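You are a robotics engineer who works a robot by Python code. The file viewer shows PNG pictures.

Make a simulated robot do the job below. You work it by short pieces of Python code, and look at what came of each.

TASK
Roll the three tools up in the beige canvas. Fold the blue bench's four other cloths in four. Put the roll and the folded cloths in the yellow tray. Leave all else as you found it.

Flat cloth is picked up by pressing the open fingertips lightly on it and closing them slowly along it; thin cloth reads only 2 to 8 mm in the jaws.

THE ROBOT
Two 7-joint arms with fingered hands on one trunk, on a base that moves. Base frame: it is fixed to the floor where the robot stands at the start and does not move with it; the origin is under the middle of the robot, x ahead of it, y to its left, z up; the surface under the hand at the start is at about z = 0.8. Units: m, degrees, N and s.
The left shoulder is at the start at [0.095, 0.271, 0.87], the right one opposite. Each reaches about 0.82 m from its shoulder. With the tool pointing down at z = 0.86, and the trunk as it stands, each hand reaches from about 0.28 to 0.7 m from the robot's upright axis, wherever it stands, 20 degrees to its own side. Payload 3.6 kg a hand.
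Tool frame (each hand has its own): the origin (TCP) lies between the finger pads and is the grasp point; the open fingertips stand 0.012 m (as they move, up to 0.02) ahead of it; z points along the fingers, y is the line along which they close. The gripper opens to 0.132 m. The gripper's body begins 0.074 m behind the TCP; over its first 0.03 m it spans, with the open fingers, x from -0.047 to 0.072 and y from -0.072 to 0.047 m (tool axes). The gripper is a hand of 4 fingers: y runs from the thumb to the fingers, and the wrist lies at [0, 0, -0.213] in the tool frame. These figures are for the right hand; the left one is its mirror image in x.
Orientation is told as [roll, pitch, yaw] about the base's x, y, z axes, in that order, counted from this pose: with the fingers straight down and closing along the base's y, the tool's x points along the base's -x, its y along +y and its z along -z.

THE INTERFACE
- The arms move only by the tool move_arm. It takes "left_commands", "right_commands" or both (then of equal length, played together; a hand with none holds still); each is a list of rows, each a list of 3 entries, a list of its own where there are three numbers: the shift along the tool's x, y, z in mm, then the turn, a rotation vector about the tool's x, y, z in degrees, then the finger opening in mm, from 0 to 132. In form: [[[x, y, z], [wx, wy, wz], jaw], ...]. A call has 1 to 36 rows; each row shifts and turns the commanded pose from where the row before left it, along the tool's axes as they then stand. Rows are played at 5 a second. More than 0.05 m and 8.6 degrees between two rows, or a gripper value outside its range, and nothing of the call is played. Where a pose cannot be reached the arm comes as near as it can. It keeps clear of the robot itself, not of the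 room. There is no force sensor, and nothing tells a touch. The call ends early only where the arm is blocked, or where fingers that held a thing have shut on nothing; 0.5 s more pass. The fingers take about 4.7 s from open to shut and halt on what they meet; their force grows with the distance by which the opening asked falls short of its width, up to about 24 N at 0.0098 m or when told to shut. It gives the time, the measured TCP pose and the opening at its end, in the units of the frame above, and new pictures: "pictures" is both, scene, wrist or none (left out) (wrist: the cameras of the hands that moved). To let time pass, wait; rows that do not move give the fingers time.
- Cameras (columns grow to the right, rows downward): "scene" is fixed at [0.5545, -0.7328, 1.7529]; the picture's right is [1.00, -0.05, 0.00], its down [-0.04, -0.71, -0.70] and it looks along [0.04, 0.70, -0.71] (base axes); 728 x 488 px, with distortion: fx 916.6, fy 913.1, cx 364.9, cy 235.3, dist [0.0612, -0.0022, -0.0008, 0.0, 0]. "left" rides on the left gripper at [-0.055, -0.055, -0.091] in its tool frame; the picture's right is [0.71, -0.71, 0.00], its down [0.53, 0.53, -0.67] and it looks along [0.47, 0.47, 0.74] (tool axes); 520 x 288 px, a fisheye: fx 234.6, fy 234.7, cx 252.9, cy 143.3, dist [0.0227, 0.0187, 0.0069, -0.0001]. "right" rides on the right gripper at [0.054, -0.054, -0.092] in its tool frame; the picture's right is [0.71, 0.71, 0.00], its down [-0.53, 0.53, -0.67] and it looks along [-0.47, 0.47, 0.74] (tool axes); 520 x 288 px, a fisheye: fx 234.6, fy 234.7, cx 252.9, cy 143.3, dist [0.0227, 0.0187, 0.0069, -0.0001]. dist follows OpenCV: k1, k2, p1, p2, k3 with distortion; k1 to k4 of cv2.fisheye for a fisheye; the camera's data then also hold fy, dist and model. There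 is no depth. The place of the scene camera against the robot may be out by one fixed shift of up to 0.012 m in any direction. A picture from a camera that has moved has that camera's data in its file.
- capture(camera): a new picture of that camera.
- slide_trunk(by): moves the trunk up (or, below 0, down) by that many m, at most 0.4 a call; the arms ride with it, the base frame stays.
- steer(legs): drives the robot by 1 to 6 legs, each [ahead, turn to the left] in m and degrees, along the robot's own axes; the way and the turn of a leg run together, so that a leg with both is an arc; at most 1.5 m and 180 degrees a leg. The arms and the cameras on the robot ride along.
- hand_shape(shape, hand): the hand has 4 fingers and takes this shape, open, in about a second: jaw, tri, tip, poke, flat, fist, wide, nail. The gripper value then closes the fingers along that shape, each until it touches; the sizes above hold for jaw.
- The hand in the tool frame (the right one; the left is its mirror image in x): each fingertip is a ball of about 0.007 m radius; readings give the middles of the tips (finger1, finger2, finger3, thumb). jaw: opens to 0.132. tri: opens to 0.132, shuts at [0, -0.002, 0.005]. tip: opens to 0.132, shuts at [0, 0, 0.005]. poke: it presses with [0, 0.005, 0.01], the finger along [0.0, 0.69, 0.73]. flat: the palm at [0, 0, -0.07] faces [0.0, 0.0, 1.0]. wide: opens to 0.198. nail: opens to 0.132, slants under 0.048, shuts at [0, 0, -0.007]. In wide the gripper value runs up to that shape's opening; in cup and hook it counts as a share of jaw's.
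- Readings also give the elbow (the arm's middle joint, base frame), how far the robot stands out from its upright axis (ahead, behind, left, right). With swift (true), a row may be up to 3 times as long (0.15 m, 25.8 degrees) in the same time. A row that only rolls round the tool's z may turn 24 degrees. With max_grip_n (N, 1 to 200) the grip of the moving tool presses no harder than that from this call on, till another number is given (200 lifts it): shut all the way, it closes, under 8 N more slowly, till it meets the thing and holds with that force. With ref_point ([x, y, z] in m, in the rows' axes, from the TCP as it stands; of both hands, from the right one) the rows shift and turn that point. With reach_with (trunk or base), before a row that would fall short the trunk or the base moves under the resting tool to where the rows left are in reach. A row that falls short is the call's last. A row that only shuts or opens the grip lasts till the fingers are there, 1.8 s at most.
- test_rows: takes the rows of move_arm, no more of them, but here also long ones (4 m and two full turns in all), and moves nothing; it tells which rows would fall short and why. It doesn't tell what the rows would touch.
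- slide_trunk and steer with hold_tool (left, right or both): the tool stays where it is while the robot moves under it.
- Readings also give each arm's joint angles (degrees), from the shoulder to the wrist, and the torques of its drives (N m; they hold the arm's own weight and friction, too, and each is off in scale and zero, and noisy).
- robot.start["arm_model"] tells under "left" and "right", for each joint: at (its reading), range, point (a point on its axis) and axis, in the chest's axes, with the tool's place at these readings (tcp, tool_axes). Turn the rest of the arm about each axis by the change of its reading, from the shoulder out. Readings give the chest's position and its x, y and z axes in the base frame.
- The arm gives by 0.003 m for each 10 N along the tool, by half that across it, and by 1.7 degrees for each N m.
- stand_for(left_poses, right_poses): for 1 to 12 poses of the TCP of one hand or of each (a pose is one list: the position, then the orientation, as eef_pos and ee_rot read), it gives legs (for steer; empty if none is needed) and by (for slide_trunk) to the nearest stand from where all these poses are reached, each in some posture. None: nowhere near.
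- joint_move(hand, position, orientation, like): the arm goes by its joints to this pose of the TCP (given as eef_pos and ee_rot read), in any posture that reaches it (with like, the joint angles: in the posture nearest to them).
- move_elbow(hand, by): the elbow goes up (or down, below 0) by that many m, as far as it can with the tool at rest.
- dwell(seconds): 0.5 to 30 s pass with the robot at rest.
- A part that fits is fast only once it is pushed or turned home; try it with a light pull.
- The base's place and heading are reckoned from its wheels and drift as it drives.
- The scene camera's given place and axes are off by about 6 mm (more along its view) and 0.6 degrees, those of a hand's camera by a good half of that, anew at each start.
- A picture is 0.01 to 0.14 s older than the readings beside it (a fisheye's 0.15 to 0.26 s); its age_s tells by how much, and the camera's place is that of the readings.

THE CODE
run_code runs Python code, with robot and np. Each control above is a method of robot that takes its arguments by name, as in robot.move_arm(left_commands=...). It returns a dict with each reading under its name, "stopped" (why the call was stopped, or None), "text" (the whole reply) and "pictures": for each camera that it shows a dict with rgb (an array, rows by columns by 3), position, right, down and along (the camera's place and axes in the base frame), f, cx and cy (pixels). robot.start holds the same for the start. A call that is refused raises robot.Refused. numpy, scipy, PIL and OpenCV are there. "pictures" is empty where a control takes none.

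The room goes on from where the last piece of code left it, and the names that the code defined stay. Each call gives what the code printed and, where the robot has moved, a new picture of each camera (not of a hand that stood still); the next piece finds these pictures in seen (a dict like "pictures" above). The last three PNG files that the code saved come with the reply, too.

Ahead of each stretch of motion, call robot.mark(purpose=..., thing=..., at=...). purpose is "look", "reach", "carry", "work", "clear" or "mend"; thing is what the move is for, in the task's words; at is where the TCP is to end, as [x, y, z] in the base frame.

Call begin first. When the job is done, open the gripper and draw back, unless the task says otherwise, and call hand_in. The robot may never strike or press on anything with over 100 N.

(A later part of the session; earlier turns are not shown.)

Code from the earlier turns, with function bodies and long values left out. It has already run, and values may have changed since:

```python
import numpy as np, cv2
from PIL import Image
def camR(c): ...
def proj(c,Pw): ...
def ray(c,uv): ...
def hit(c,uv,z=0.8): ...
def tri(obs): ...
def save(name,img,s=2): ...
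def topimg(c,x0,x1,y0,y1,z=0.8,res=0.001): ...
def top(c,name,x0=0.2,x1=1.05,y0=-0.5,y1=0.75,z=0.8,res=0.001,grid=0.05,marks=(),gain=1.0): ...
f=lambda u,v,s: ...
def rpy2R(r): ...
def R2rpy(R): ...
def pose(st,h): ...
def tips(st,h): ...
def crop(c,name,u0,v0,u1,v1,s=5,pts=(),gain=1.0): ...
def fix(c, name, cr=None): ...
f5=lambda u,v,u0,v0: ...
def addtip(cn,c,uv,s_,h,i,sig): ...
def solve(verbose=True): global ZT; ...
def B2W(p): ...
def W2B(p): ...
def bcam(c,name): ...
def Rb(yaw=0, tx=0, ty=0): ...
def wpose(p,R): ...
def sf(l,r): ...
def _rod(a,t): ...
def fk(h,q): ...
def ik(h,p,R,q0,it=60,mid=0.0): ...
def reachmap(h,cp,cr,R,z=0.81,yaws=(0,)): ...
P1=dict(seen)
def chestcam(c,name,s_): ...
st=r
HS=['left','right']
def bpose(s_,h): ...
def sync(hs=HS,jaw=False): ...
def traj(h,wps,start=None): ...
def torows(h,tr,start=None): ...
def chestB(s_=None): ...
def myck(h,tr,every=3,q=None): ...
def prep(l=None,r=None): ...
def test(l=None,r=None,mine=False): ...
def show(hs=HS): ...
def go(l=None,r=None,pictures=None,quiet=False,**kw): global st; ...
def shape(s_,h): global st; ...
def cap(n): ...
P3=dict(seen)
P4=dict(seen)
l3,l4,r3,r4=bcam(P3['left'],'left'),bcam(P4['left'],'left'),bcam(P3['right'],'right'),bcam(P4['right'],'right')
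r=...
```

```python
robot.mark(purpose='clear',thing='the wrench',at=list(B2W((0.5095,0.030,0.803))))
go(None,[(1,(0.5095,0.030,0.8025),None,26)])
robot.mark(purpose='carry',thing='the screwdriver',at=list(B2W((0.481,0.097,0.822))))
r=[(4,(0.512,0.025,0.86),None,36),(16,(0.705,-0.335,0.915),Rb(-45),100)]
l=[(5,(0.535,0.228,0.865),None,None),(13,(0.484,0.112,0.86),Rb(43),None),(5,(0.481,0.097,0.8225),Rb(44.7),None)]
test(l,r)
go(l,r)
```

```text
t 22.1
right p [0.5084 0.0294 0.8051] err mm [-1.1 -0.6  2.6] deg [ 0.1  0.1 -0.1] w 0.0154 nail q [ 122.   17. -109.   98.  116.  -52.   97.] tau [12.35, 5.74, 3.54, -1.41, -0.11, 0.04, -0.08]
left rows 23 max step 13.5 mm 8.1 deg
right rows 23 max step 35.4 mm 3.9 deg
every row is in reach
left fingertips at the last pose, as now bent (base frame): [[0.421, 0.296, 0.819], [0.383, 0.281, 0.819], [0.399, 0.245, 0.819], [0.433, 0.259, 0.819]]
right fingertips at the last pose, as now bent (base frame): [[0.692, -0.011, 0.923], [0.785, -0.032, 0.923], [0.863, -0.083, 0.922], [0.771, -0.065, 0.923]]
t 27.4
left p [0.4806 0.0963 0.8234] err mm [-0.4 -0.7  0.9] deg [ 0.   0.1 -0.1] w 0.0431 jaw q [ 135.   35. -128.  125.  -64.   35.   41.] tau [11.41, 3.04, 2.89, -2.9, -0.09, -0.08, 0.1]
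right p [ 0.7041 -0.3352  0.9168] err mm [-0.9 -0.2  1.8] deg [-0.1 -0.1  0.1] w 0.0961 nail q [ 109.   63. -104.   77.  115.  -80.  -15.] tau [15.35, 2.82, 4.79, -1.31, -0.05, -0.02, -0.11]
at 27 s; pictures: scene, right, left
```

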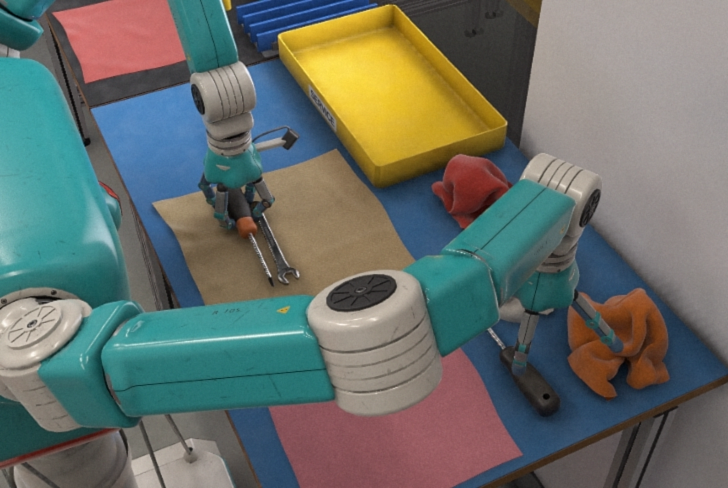

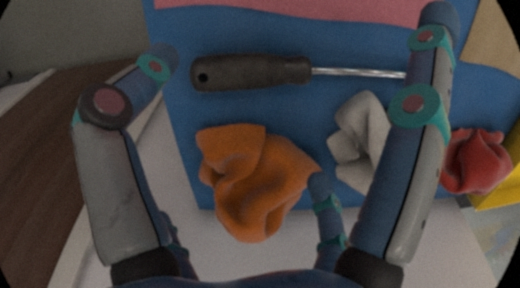

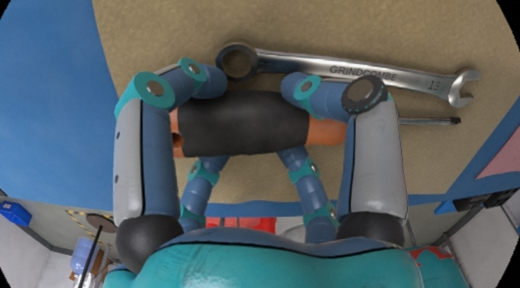

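```python
P5=dict(seen); st5=st
a=top(bcam(seen['right'],'right'),None,0.62,0.80,-0.44,-0.12,z=0.816,res=0.0004,grid=0.02,gain=1.4)
b=top(bcam(P1['scene'],'scene'),None,0.62,0.80,-0.44,-0.12,z=0.816,res=0.0004,grid=0.02,gain=1.4)
c=top(bcam(seen['left'],'left'),None,0.42,0.58,-0.12,0.20,z=0.808,res=0.0004,grid=0.02)
Image.fromarray(np.hstack([a[:800],b[:800],c[:800]])).save('t_r.png')
save('r5.png',seen['right']['rgb'],3)
```

```text
at 27 s; pictures: t_r.png, r5.png
```

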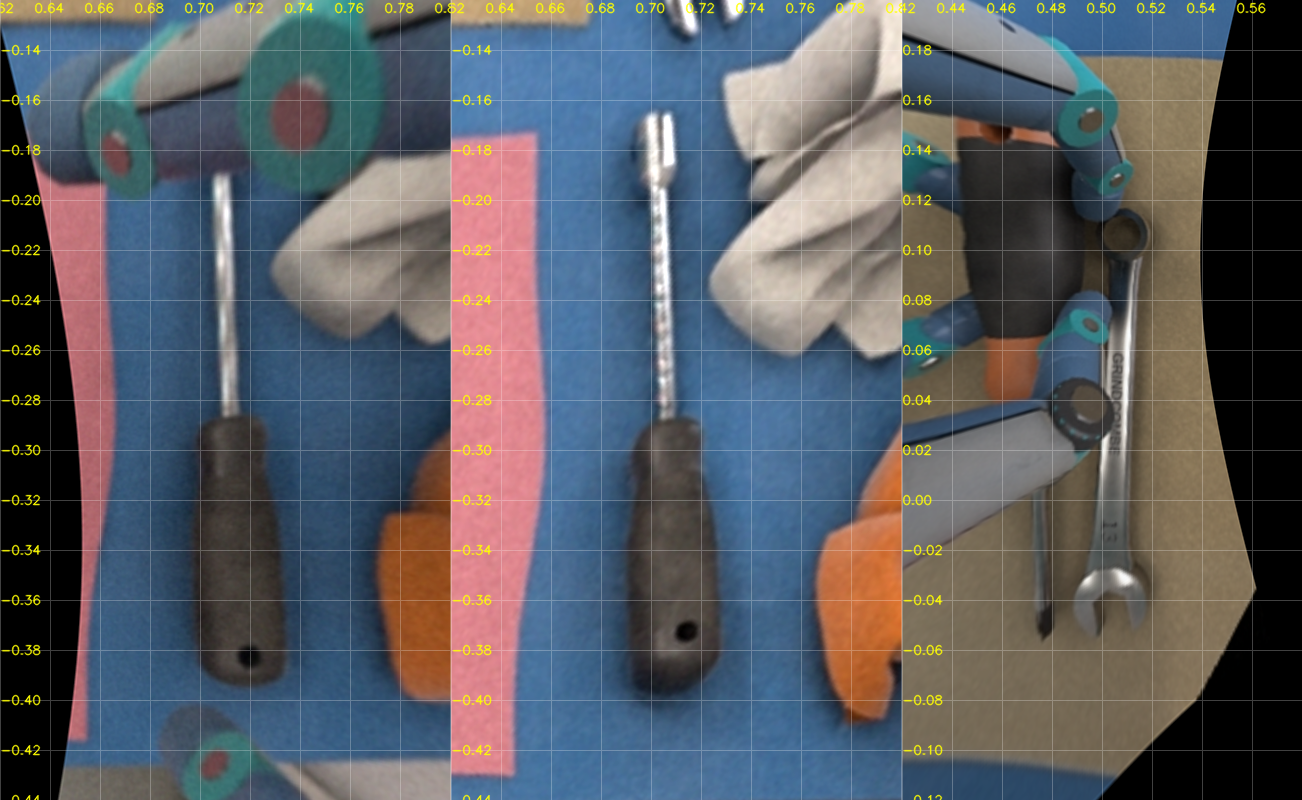

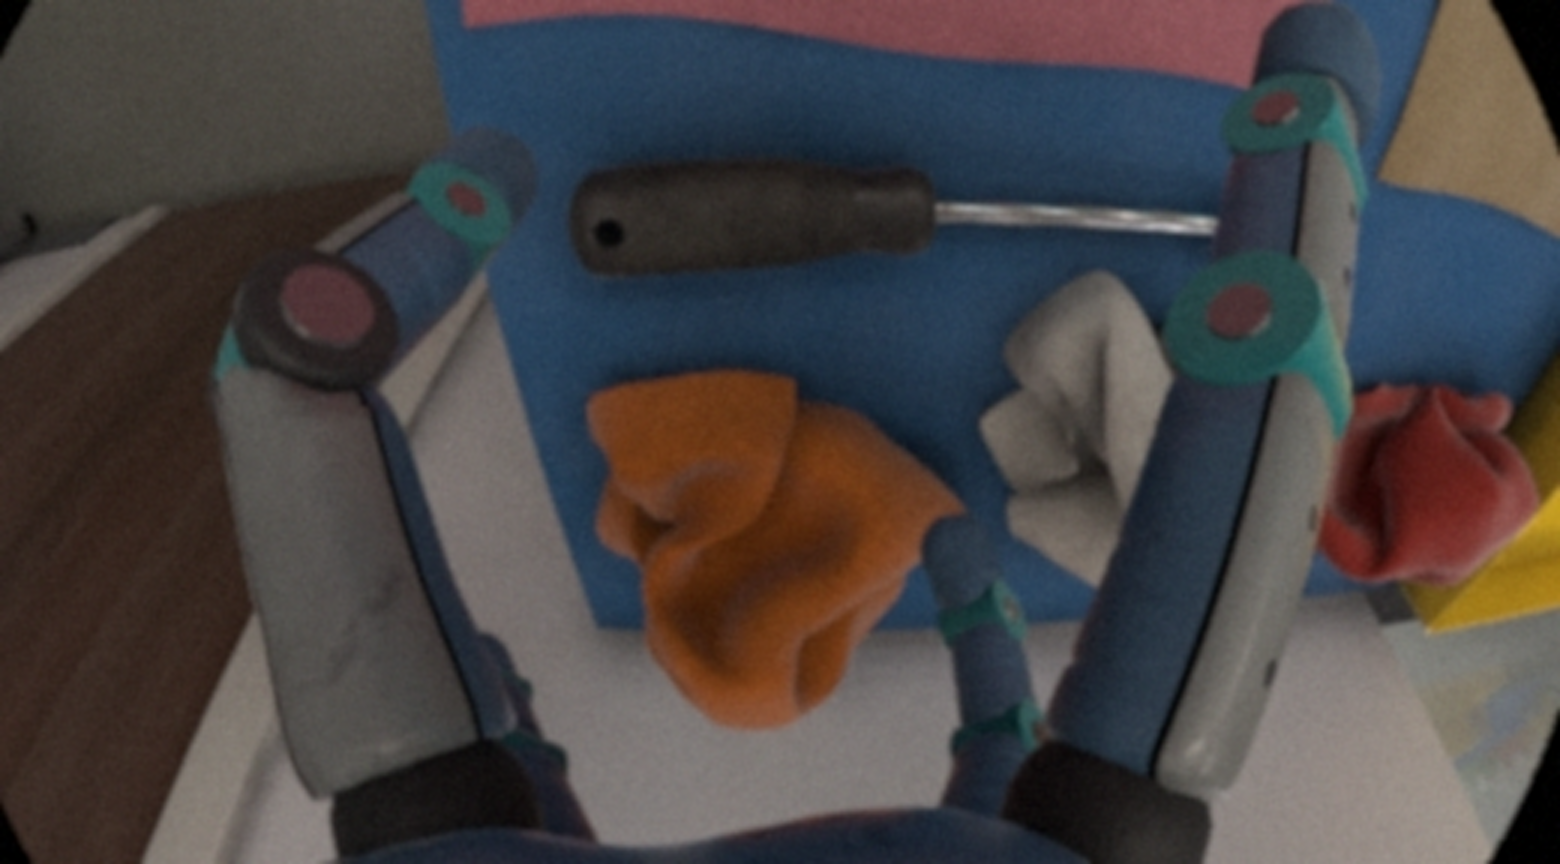

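```python
robot.mark(purpose='reach',thing='the nut driver',at=list(B2W((0.7145,-0.338,0.821))))
shape('jaw','right')
l=[(1,(0.481,0.097,0.8215),None,40),(3,None,None,56),(4,(0.478,0.099,0.865),None,62),(6,(0.405,0.128,0.875),Rb(45),60)]
r=[(7,(0.712,-0.337,0.885),Rb(-43),95),(7,(0.7148,-0.3378,0.8205),Rb(-42.8),68)]
test(l,r)
go(l,r,max_grip_n=10)
go(None,[(1,None,None,0)])
```

```text
right jaw 0.1302 [[0.0703, 0.0002, 0.0079], [0.0003, 0.0733, 0.0049], [-0.0741, 0.0004, 0.0046], [0.0007, -0.0705, 0.0048]]
left rows 14 max step 17.8 mm 0.1 deg
right rows 14 max step 11.4 mm 0.3 deg
every row is in reach
left fingertips at the last pose, as now bent (base frame): [[0.339, 0.297, 0.871], [0.3, 0.281, 0.871], [0.317, 0.246, 0.871], [0.351, 0.26, 0.871]]
right fingertips at the last pose, as now bent (base frame): [[0.723, -0.021, 0.814], [0.815, 0.022, 0.817], [0.858, -0.072, 0.817], [0.763, -0.113, 0.817]]
t 31.7
left p [0.4041 0.1274 0.8762] err mm [-0.9 -0.6  1.2] deg [-0.1  0.1 -0. ] w 0.0612 jaw q [ 148.   44. -126.  143.  -62.   35.   47.] tau [8.65, 1.24, 2.41, -2.74, 0.04, 0.09, 0.02]
right p [ 0.7137 -0.3385  0.822 ] err mm [-1.1 -0.7  1.5] deg [-0.1  0.2 -0.3] w 0.0638 jaw q [ 100.   59. -106.   75.  112.  -70.  -17.] tau [15.22, 3.8, 4.92, -1.47, 0.04, -0.15, -0.15]
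t 33.4
right p [ 0.7143 -0.3382  0.8222] err mm [-0.5 -0.4  1.7] deg [-0.1  0.2 -0.2] w 0.0431 jaw q [ 100.   59. -106.   75.  112.  -70.  -17.] tau [15.73, 4.1, 5.02, -1.24, -0.03, -0.07, -0.1]
at 33 s; pictures: scene, right, left
```

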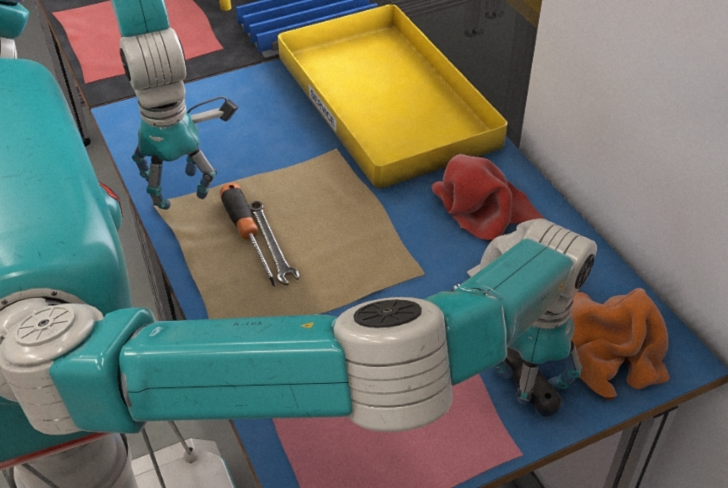

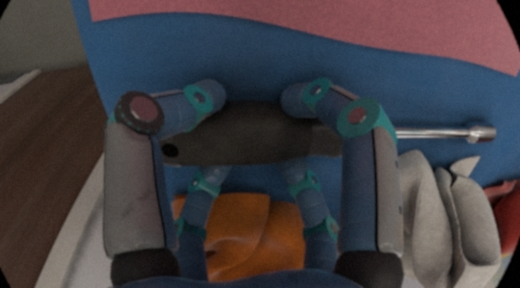

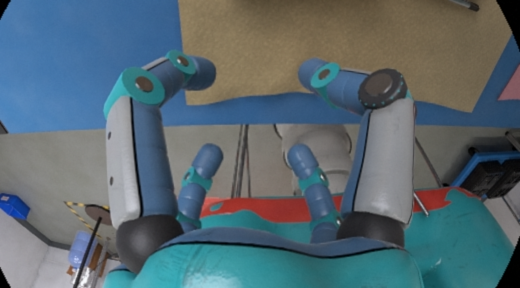

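```python
P6=dict(seen); st6=st
robot.mark(purpose='carry',thing='the nut driver',at=list(B2W((0.511,-0.027,0.829))))
r=[(4,(0.708,-0.336,0.86),None,None),(7,(0.60,-0.20,0.875),Rb(-44),None),(7,(0.516,-0.034,0.862),Rb(-45),None),(5,(0.5115,-0.027,0.830),None,None)]
test(None,r)
go(None,r)
a=top(bcam(seen['scene'],'scene'),None,0.34,0.70,-0.15,0.21,z=0.815,res=0.0005,grid=0.02)
b=top(cap('right'),None,0.34,0.70,-0.15,0.21,z=0.815,res=0.0005,grid=0.02)
Image.fromarray(np.hstack([a,b])).save('t.png')
```

```text
right rows 23 max step 34.4 mm 0.2 deg
every row is in reach
right fingertips at the last pose, as now bent (base frame): [[0.46, 0.176, 0.826], [0.494, 0.189, 0.826], [0.51, 0.155, 0.826], [0.472, 0.138, 0.826]]
t 38.5
right p [ 0.5113 -0.0272  0.8317] err mm [-0.2 -0.2  1.7] deg [-0.1  0.2 -0.1] w 0.0436 jaw q [ 117.   30. -102.  108.  109.  -60.   48.] tau [13.82, 5.96, 5.0, -0.9, 0.0, 0.04, -0.11]
at 38 s; pictures: scene, right, t.png
```

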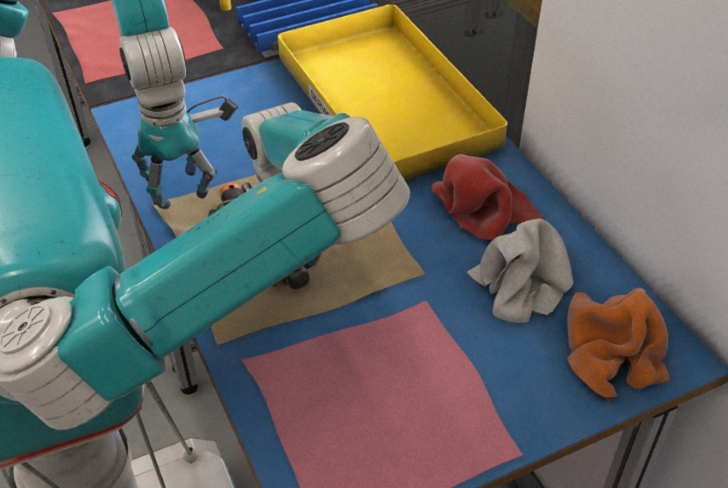

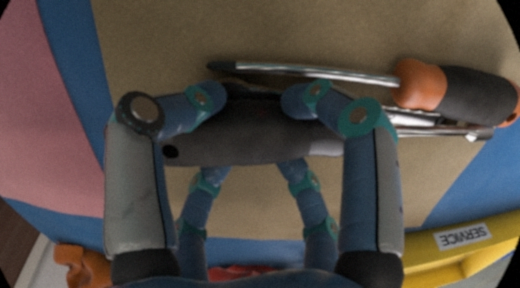

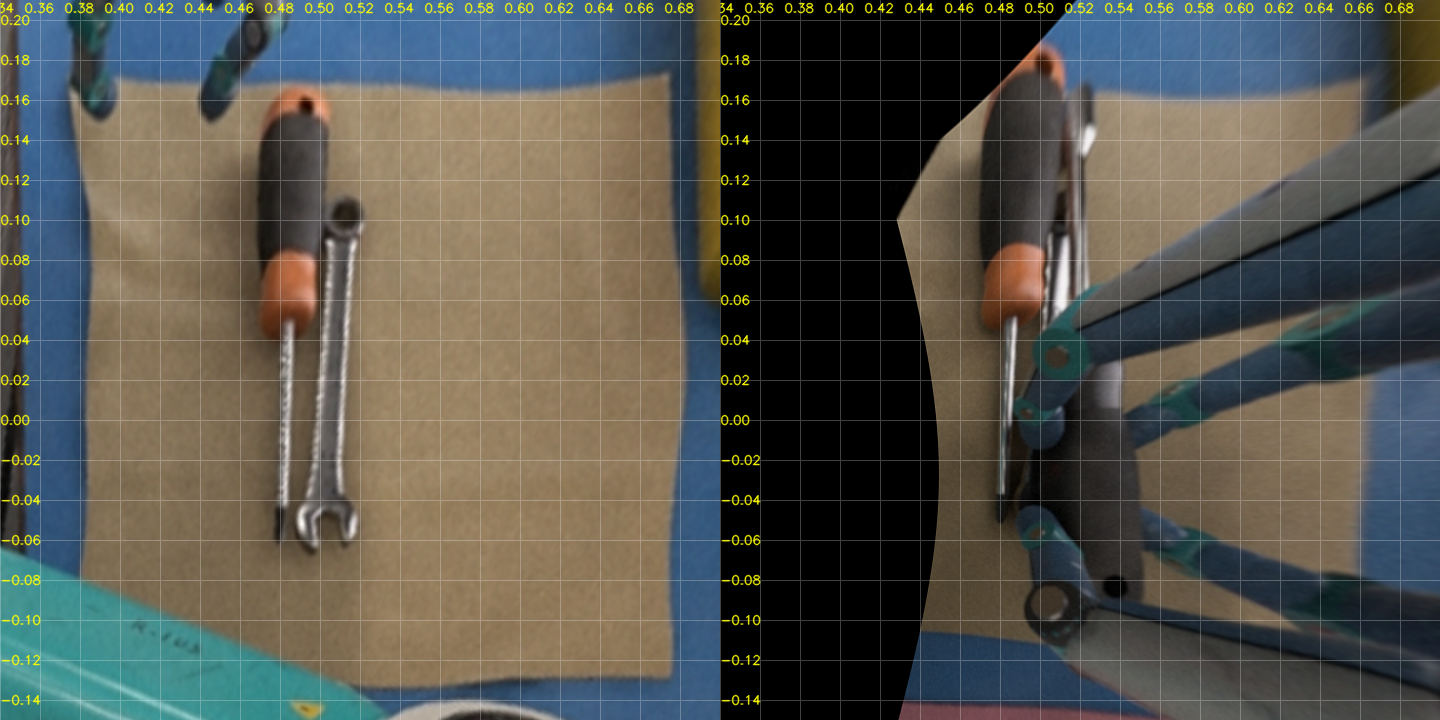

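```python
robot.mark(purpose='carry',thing='the nut driver',at=list(B2W((0.511,-0.027,0.827))))
r=[(2,(0.510,-0.027,0.827),None,38),(3,(0.511,-0.027,0.828),None,54),(4,(0.509,-0.029,0.872),None,60),(6,(0.405,-0.06,0.875),Rb(-45),60)]
go(None,r)
robot.mark(purpose='reach',thing='the beige canvas',at=list(B2W((0.392,-0.06,0.812))))
st=robot.slide_trunk(by=0.09,hold_tool='both'); print(st['stopped'],chestB(),st['trunk travel left (down, up)']); show()
```

```text
t 42.3
right p [ 0.4038 -0.061   0.8763] err mm [-1.2 -1.   1.3] deg [ 0.1  0.1 -0.2] w 0.0594 jaw q [127.  36. -98. 132. 110. -56.  66.] tau [10.66, 4.04, 4.02, -1.28, 0.06, -0.02, -0.21]
None (array([ 0.1532, -0.0111,  1.1296]), array([[ 0.9993, -0.0055,  0.036 ],
       [ 0.0054,  1.    ,  0.0002],
       [-0.036 ,  0.    ,  0.9994]])) [-0.406, 0.269]
left p [0.4039 0.128  0.8758] err mm [-1.1  0.   0.8] deg [-0.1  0.1  0.1] w 0.0612 jaw q [ 139.   22. -139.  139.  -93.   14.   75.] tau [10.84, 4.46, 1.38, -1.14, 0.04, 0.09, 0.02]
right p [ 0.4033 -0.0607  0.8754] err mm [-1.7 -0.7  0.4] deg [ 0.   0.1 -0.1] w 0.0594 jaw q [ 117.   26. -109.  128.   93.  -48.   74.] tau [12.63, 5.62, 3.93, 0.44, 0.03, -0.1, -0.13]
at 44 s; pictures: scene, right
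```

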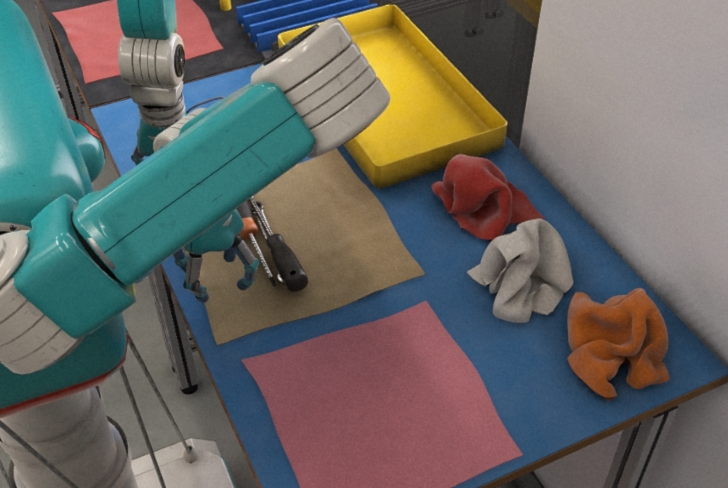

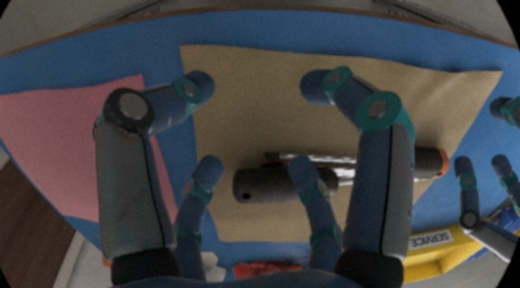

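```python
cl,cr_=cap('left'),cap('right')
a=top(cl,None,0.33,0.60,-0.15,0.21,z=0.803,res=0.0005,grid=0.02)
b=top(cr_,None,0.33,0.70,-0.15,0.21,z=0.803,res=0.0005,grid=0.02)
Image.fromarray(np.hstack([a,b])).save('t.png')
print(W2B(st['left_elbow']),W2B(st['right_elbow']))
l=[(8,(0.392,0.13,0.808),None,56),(8,(0.39,0.12,0.86),None,0),(8,(0.46,0.12,0.89),Rb(45,-15),0),(8,(0.53,0.12,0.84),Rb(45,-35),0)]
r=[(8,(0.392,-0.06,0.808),None,56),(8,(0.39,-0.05,0.86),None,0),(8,(0.46,-0.05,0.89),Rb(-45,-15),0),(8,(0.53,-0.05,0.84),Rb(-45,-35),0)]
test(l,r,mine=True)
```

```text
[0.4145 0.2035 1.3701] [ 0.48   -0.2641  1.281 ]
left rows 32 max step 13.3 mm 2.8 deg
l 0 [0.404 0.128 0.869] [ 132.   27. -135.  139.  -97.   23.   77.] elbow [0.44 0.24 1.35] 
l 3 [0.398 0.129 0.837] [ 113.   35. -123.  138. -107.   43.   79.] elbow [0.48 0.3  1.27] 
l 6 [0.393 0.13  0.81 ] [  99.   38. -116.  137. -113.   55.   77.] elbow [0.49 0.34 1.2 ] 
l 9 [0.391 0.128 0.814] [  93.   40. -109.  138. -112.   62.   74.] elbow [0.49 0.36 1.17] 
l 12 [0.39  0.123 0.838] [  92.   42. -102.  139. -108.   67.   73.] elbow [0.49 0.37 1.17] 
l 15 [0.39 0.12 0.86] [  93.   43.  -98.  141. -103.   69.   72.] elbow [0.48 0.37 1.18] 
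l 18 [0.406 0.12  0.875] [ 93.  46. -95. 136. -93.  69.  61.] elbow [0.48 0.39 1.19] 
l 21 [0.439 0.12  0.887] [ 92.  48. -92. 126. -81.  71.  46.] elbow [0.47 0.39 1.19] 
l 24 [0.469 0.12  0.888] [ 91.  47. -91. 114. -72.  75.  34.] elbow [0.48 0.39 1.18] 
l 27 [0.5   0.12  0.867] [ 87.  42. -92.  99. -65.  80.  22.] elbow [0.49 0.37 1.15] 
l 30 [0.525 0.12  0.844] [ 85.  36. -93.  83. -59.  85.  11.] elbow [0.49 0.35 1.13] 
l 31 [0.53 0.12 0.84] [ 84.  34. -94.  79. -58.  87.   9.] elbow [0.5  0.34 1.12] 
right rows 32 max step 13.3 mm 2.8 deg
r 0 [ 0.404 -0.06   0.869] [ 114.   26. -108.  128.   90.  -51.   74.] elbow [ 0.49 -0.27  1.26] 
r 3 [ 0.398 -0.06   0.837] [ 104.   25. -106.  127.   82.  -57.   77.] elbow [ 0.5  -0.28  1.21] 
r 6 [ 0.393 -0.06   0.81 ] [  96.   24. -105.  125.   76.  -61.   79.] elbow [ 0.51 -0.28  1.17] 
r 9 [ 0.391 -0.058  0.814] [  93.   24. -101.  126.   75.  -65.   78.] elbow [ 0.51 -0.29  1.15] 
r 12 [ 0.39  -0.053  0.838] [ 94.  25. -97. 127.  79. -69.  77.] elbow [ 0.51 -0.29  1.16] 
r 15 [ 0.39 -0.05  0.86] [ 96.  26. -94. 128.  82. -70.  77.] elbow [ 0.51 -0.3   1.17] 
r 18 [ 0.406 -0.05   0.875] [ 95.  29. -91. 124.  90. -71.  67.] elbow [ 0.51 -0.31  1.18] 
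r 21 [ 0.439 -0.05   0.887] [ 93.  32. -88. 114. 100. -73.  53.] elbow [ 0.5  -0.33  1.17] 
r 24 [ 0.469 -0.05   0.888] [ 90.  31. -85. 103. 107. -78.  41.] elbow [ 0.5  -0.33  1.15] 
r 27 [ 0.5   -0.05   0.867] [ 85.  27. -84.  88. 112. -84.  29.] elbow [ 0.51 -0.32  1.12] 
r 30 [ 0.525 -0.05   0.844] [ 82.  22. -84.  71. 116. -91.  18.] elbow [ 0.5  -0.29  1.09] 
r 31 [ 0.53 -0.05  0.84] [ 81.  20. -83.  67. 116. -93.  15.] elbow [ 0.5  -0.29  1.09] 
every row is in reach
left fingertips at the last pose, as now bent (base frame): [[0.453, 0.339, 0.823], [0.414, 0.324, 0.852], [0.433, 0.276, 0.852], [0.473, 0.292, 0.822]]
right fingertips at the last pose, as now bent (base frame): [[0.476, 0.166, 0.851], [0.517, 0.182, 0.822], [0.536, 0.134, 0.822], [0.497, 0.119, 0.852]]
at 44 s; pictures: scene, t.png
```

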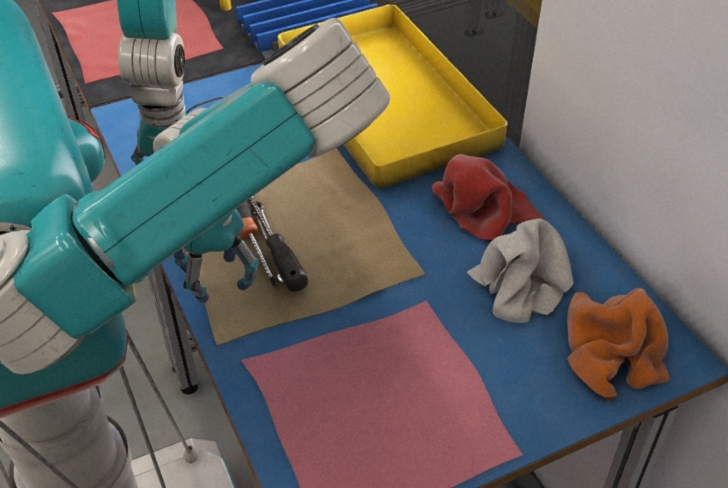

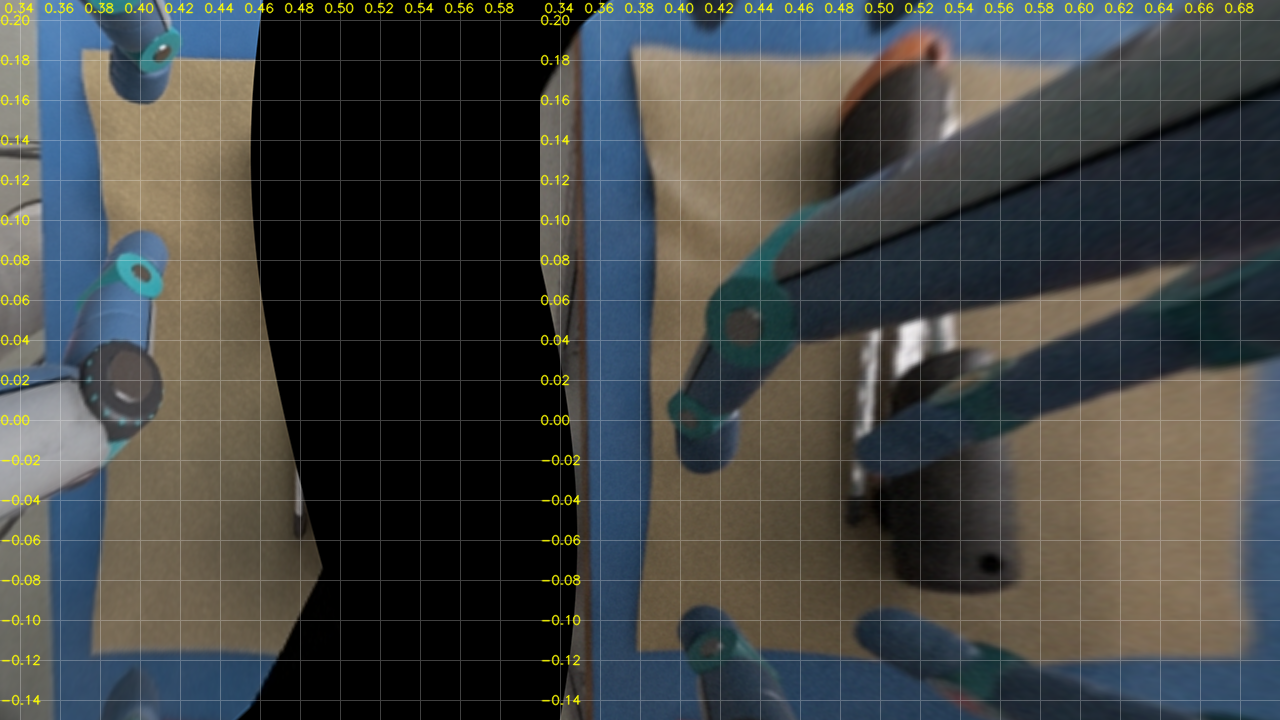

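```python
crop(P1['scene'],'a.png',425,135,685,410,5)
c=bcam(P4['left'],'left'); im=topimg(c,0.40,0.66,0.16,0.20,z=0.803,res=0.0002)
Image.fromarray(cv2.resize(im,None,fx=1,fy=5)).save('b.png')
```

```text
at 44 s; pictures: a.png, b.png
```

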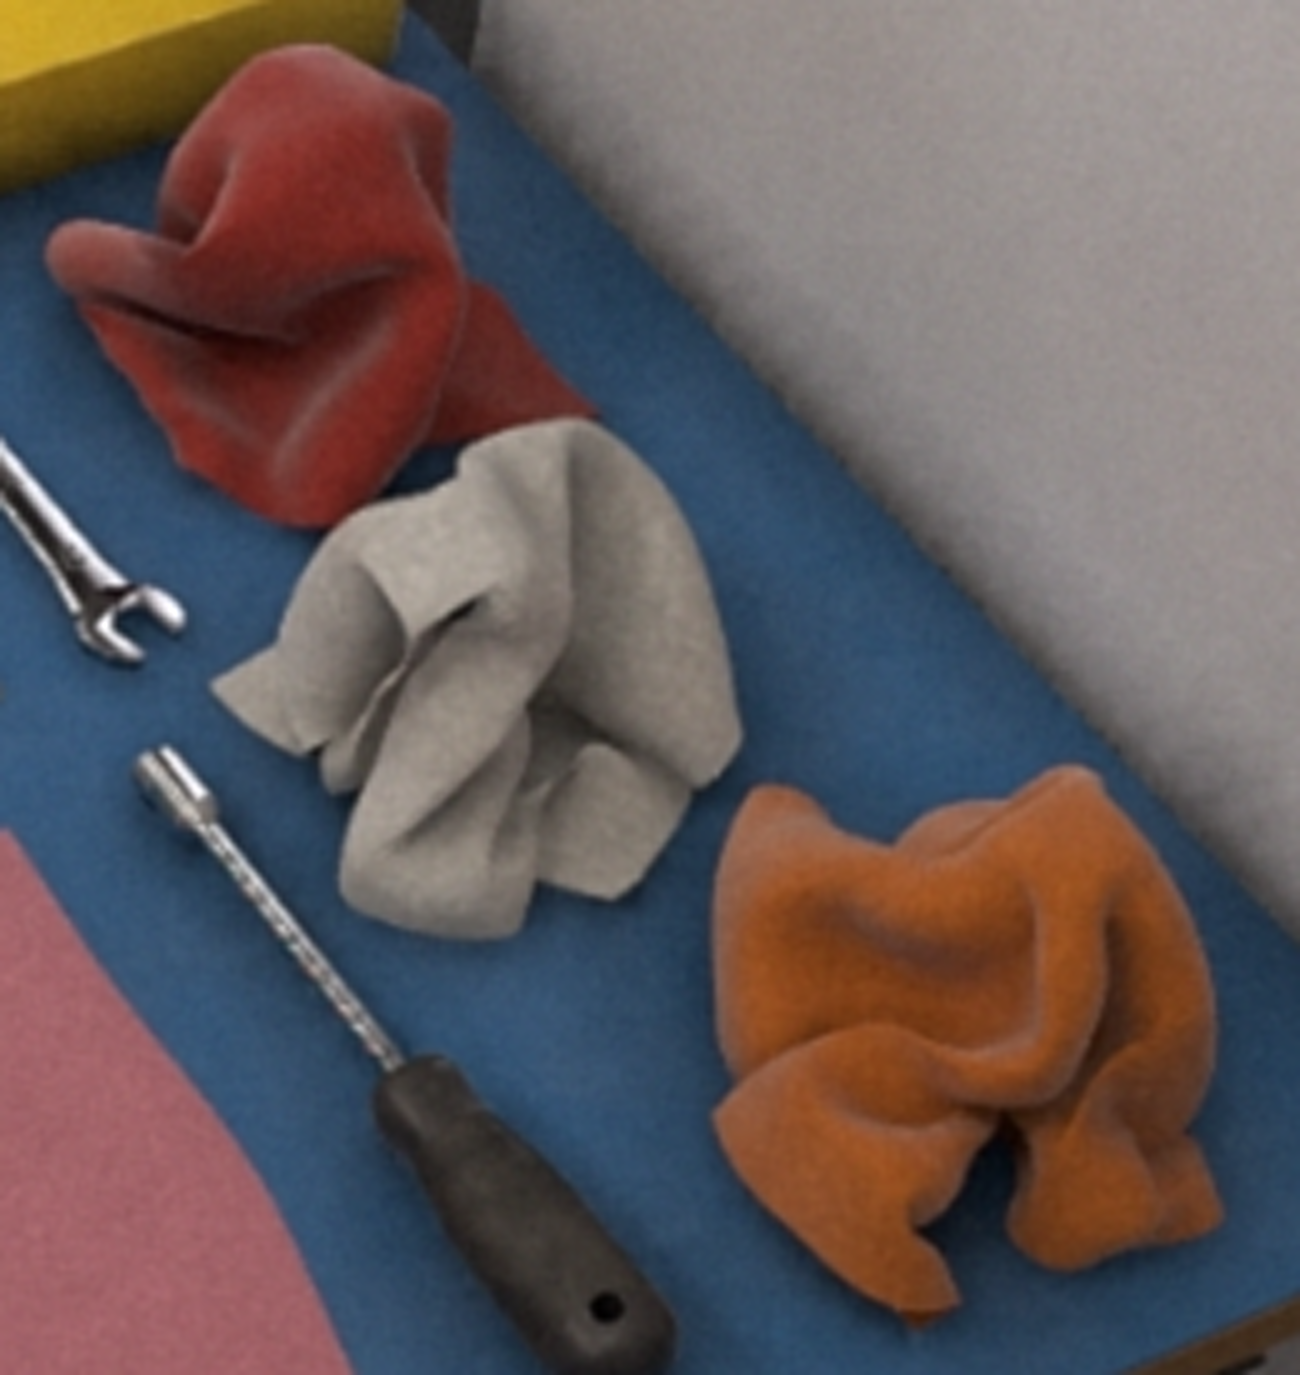

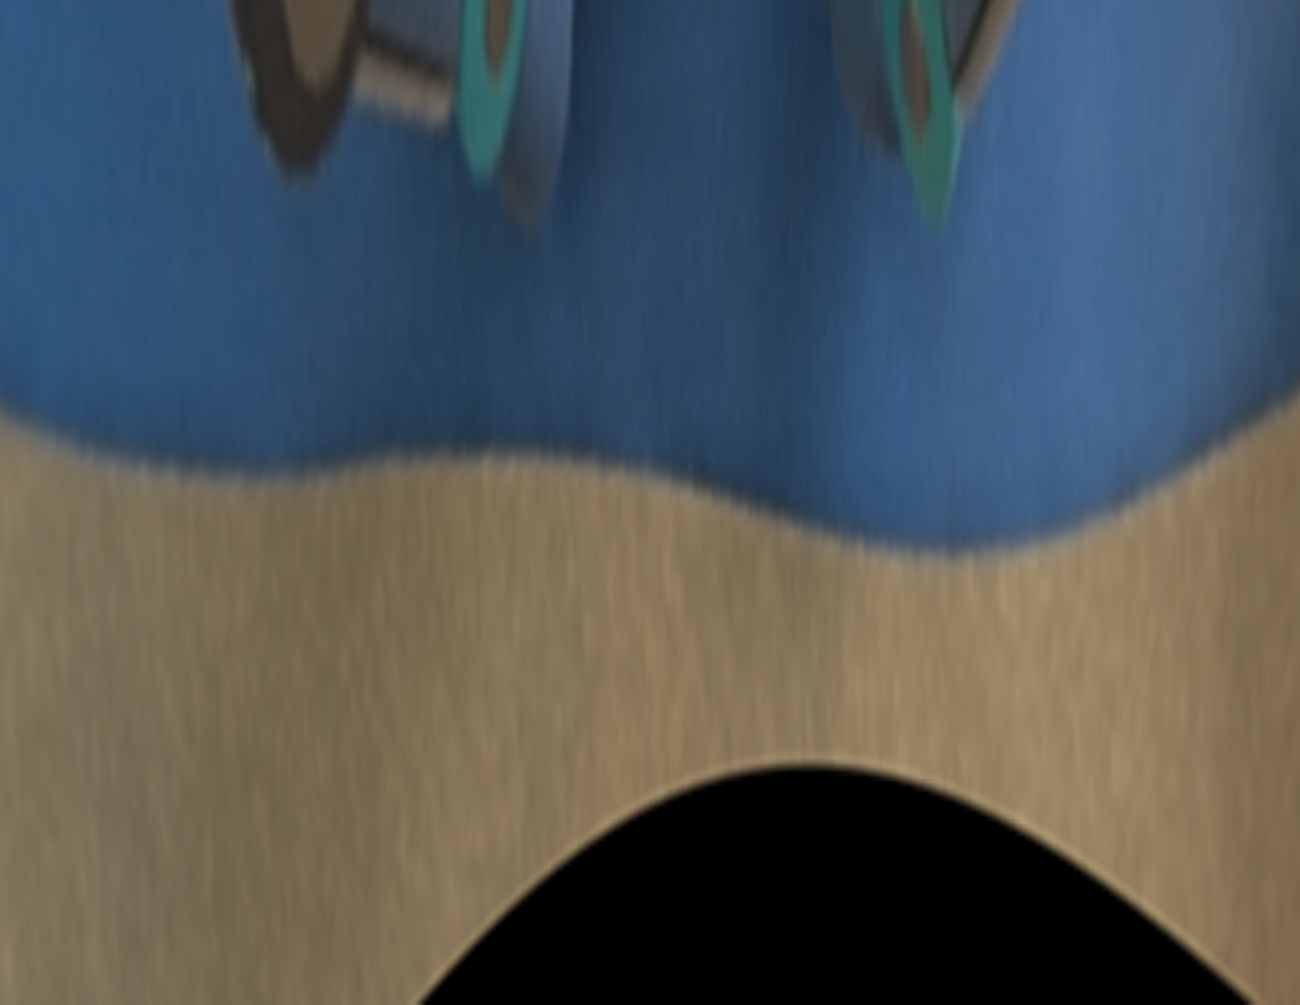

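```python
robot.mark(purpose='reach',thing='the beige canvas',at=list(B2W((0.388,-0.06,0.812))))
l=[(5,(0.388,0.130,0.822),None,60),(2,(0.388,0.130,0.8115),None,None)]
r=[(5,(0.390,-0.060,0.822),None,60),(2,(0.390,-0.060,0.8115),None,None)]
go(l,r,pictures='wrist'); Pa=st['pictures']
print(st['left_fingertips'],st['right_fingertips'])
l=[(12,(0.396,0.117,0.8115),None,0),(2,None,None,0)]
r=[(12,(0.398,-0.047,0.8115),None,0),(2,None,None,0)]
go(l,r,max_grip_n=24)
print(st['left_fingertips'],st['right_fingertips'])
def two(name,Pp,s=2.5,gain=(1,1.3)):
    Image.fromarray(np.vstack([np.clip(cv2.resize(Pp[h]['rgb'],None,fx=s,fy=s,interpolation=cv2.INTER_CUBIC)*float(g),0,255).astype(np.uint8) for h,g in zip(HS,gain) if h in Pp])).save(name)
two('a.png',Pa,1.5)
```

```text
t 46.4
left p [0.3875 0.1296 0.8154] err mm [-0.5 -0.4  3.9] deg [ 0.  -0.4  0.2] w 0.0616 jaw q [ 121.   23. -134.  138. -120.   30.   98.] tau [10.23, 2.59, 1.21, -1.01, -0.29, -0.1, 0.1]
right p [ 0.3888 -0.0603  0.8143] err mm [-1.2 -0.3  2.8] deg [ 0.1 -0.1  0. ] w 0.0596 jaw q [ 110.   19. -114.  126.   79.  -46.   84.] tau [11.25, 5.02, 2.65, 1.35, 0.26, -0.15, -0.06]
[[-0.0373, -0.0002, 0.0034], [0.0002, 0.0373, 0.0055], [0.0363, -0.0003, 0.0048], [0.0006, -0.0367, 0.0047]] [[0.0377, 0.0, 0.0056], [-0.0003, 0.0364, 0.0043], [-0.0369, -0.0001, 0.0057], [0.0005, -0.0354, 0.0047]]
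t 50.4
left p [0.3949 0.1162 0.815 ] err mm [-1.1 -0.8  3.5] deg [-0.3  0.   0. ] w 0.0154 jaw q [ 122.   20. -133.  135. -115.   28.   95.] tau [10.29, 3.36, 0.89, -0.55, 0.02, 0.27, 0.08]
right p [ 0.3969 -0.0477  0.8129] err mm [-1.1 -0.7  1.4] deg [ 0.1  0.1 -0.2] w 0.007 jaw q [ 110.   18. -114.  123.   82.  -46.   81.] tau [11.72, 4.75, 3.8, 0.75, -0.01, -0.01, -0.1]
[[-0.0048, -0.0004, -0.0009], [0.0, 0.0058, 0.0009], [0.0045, 0.0004, 0.0005], [0.0008, -0.0074, 0.0012]] [[0.0042, -0.0002, 0.003], [0.0008, 0.0058, 0.0036], [-0.0053, 0.0, 0.0029], [0.0001, -0.0065, 0.0036]]
at 50 s; pictures: scene, right, left, a.png
```

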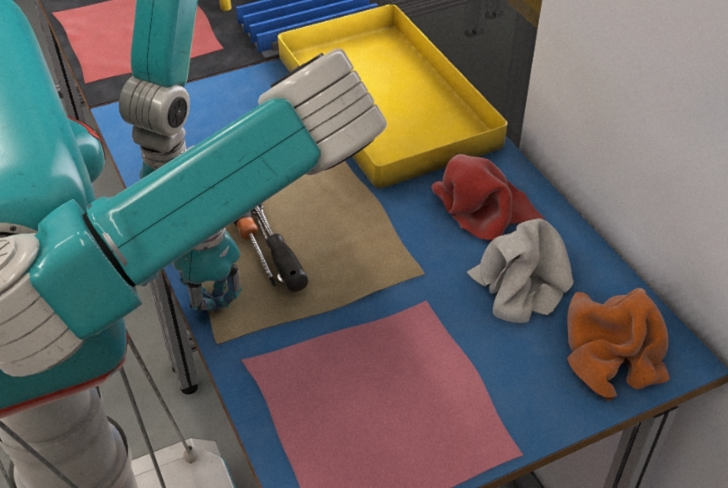

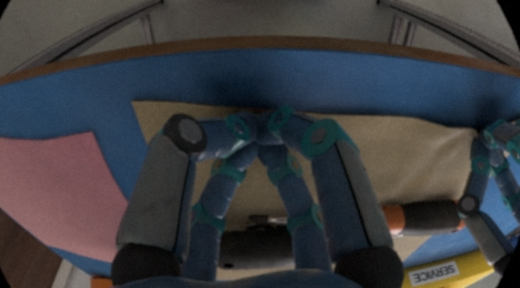

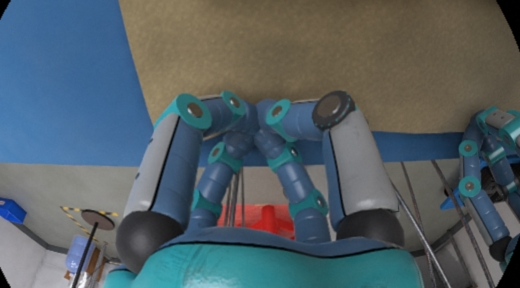

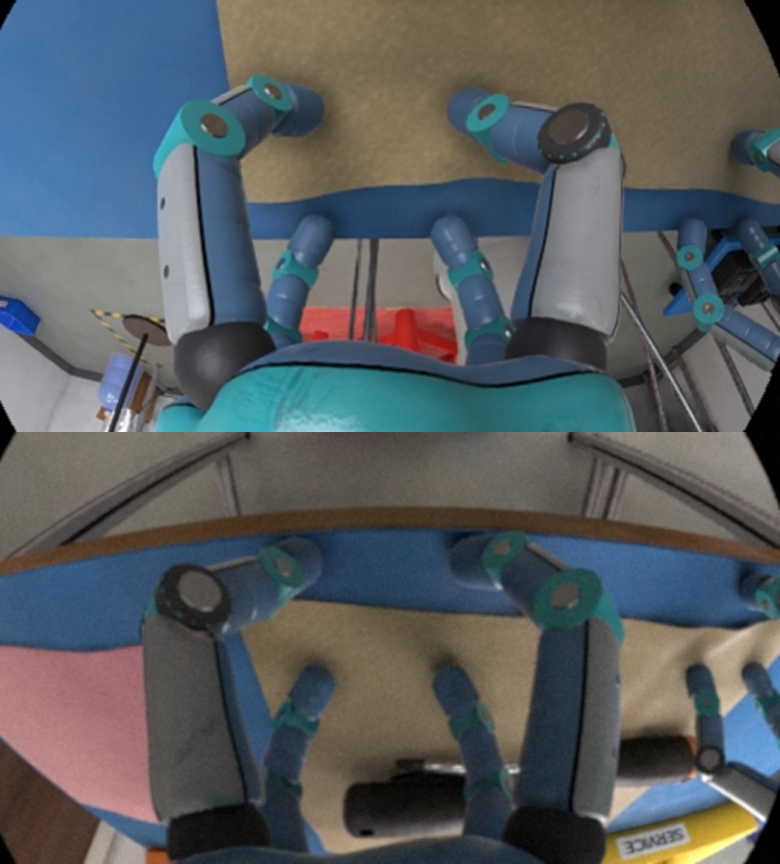

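```python
crop(fix(seen['left'],'left'),'a.png',120,40,400,220,5,tips(st,'left'))
crop(fix(seen['right'],'right'),'b.png',120,40,520,220,4,tips(st,'right'),gain=1.4)
```

```text
at 50 s; pictures: a.png, b.png
```

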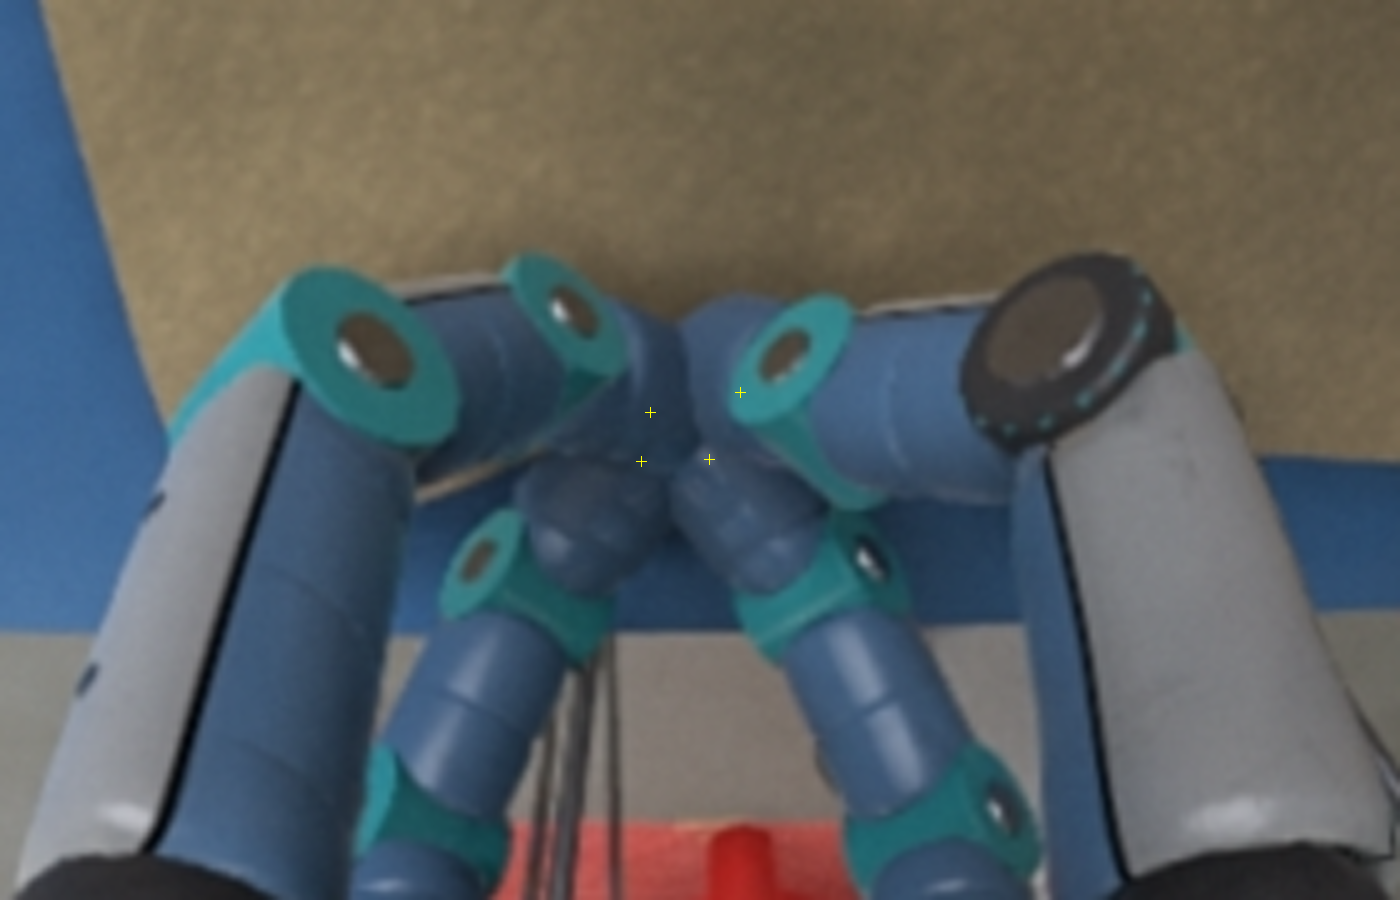

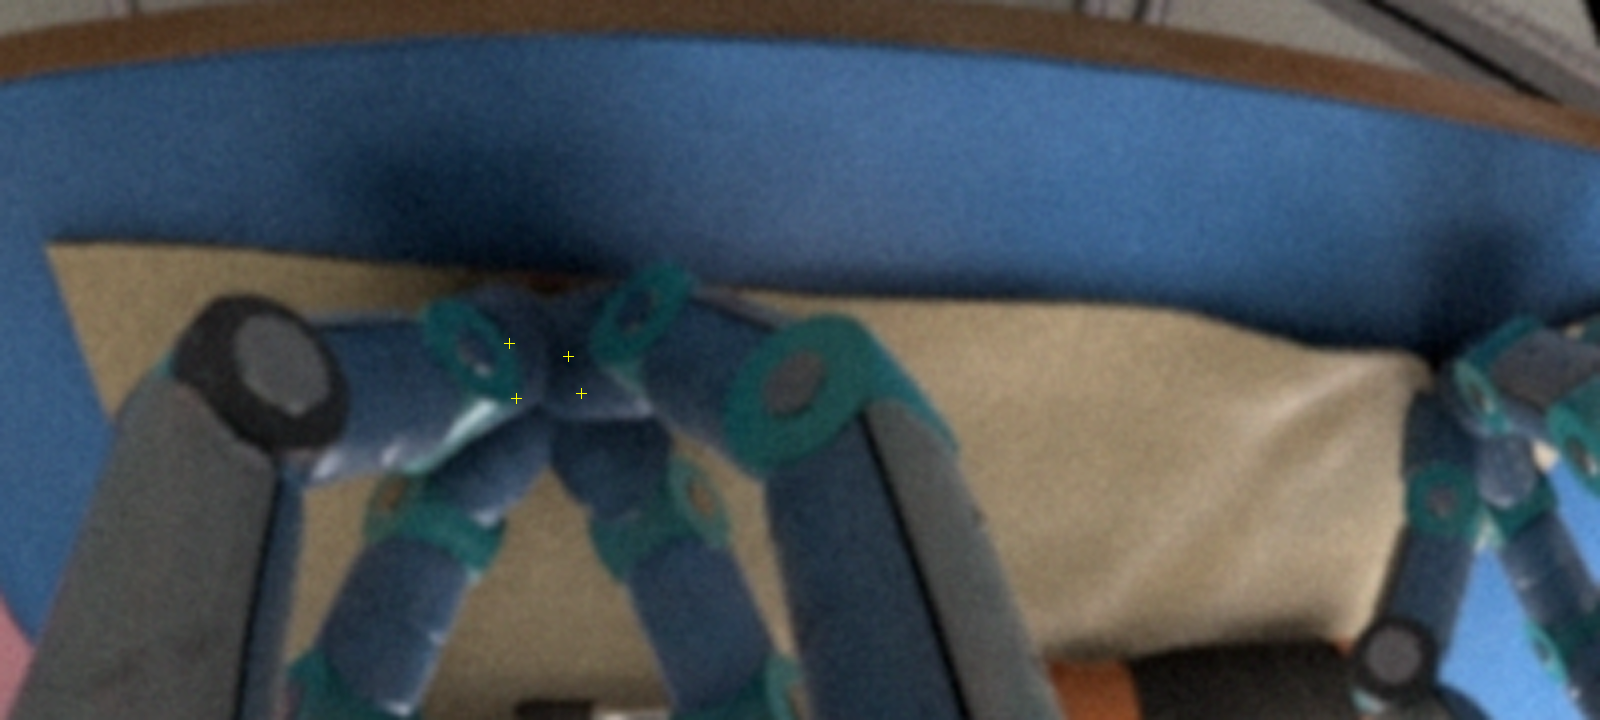

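```python
robot.mark(purpose='work',thing='the beige canvas',at=list(B2W((0.402,-0.047,0.842))))
go([(5,(0.400,0.117,0.842),None,0)],[(5,(0.402,-0.047,0.842),None,0)])
print(st['left_fingertips'],st['right_fingertips'])
```

```text
STOPPED: stopped in row 5 (right hand): the held thing left the tool; the commanded pose is now the measured one
t: 51.7
left_eef_pos: [0.3258, 0.2578, 0.8421]
left_ee_rot: [0.0, 0.1, 67.1]
left_gripper_width: 0.0147
left_shape: jaw
left_fingertips: [[-0.0041, 0.0005, -0.0001], [0.0, 0.0058, 0.0009], [0.0043, 0.0004, -0.0001], [-0.0005, -0.0057, 0.0022]]
left_joint angles: [129.3, 21.1, -134.3, 136.9, -107.4, 22.5, 89.2]
left_joint torques: [11.16, 4.38, 1.82, -0.75, -0.02, -0.02, 0.05]
left_elbow: [0.337, 0
left p [0.3987 0.117  0.8421] err mm [-1.3 -0.   0.1] deg [-0.1  0.1  0.1] w 0.0147 jaw q [ 129.   21. -134.  137. -107.   22.   89.] tau [11.16, 4.38, 1.82, -0.75, -0.02, -0.02, 0.05]
right p [ 0.4005 -0.0473  0.842 ] err mm [-1.5 -0.3  0. ] deg [ 0.1  0.1 -0.2] w 0.0 jaw q [ 113.   21. -111.  125.   88.  -48.   78.] tau [12.51, 5.46, 4.0, 0.78, 0.02, -0.05, -0.13]
Traceback (most recent call last):
  File "code30", line 3, in <module>
    go([(5,(0.400,0.117,0.842),None,0)],[(5,(0.402,-0.047,0.842),None,0)])
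    ~~^^^^^^^^^^^^^^^^^^^^^^^^^^^^^^^^^^^^^^^^^^^^^^^^^^^^^^^^^^^^^^^^^^^^
RuntimeError: stopped
at 52 s; pictures: scene, right, left
```

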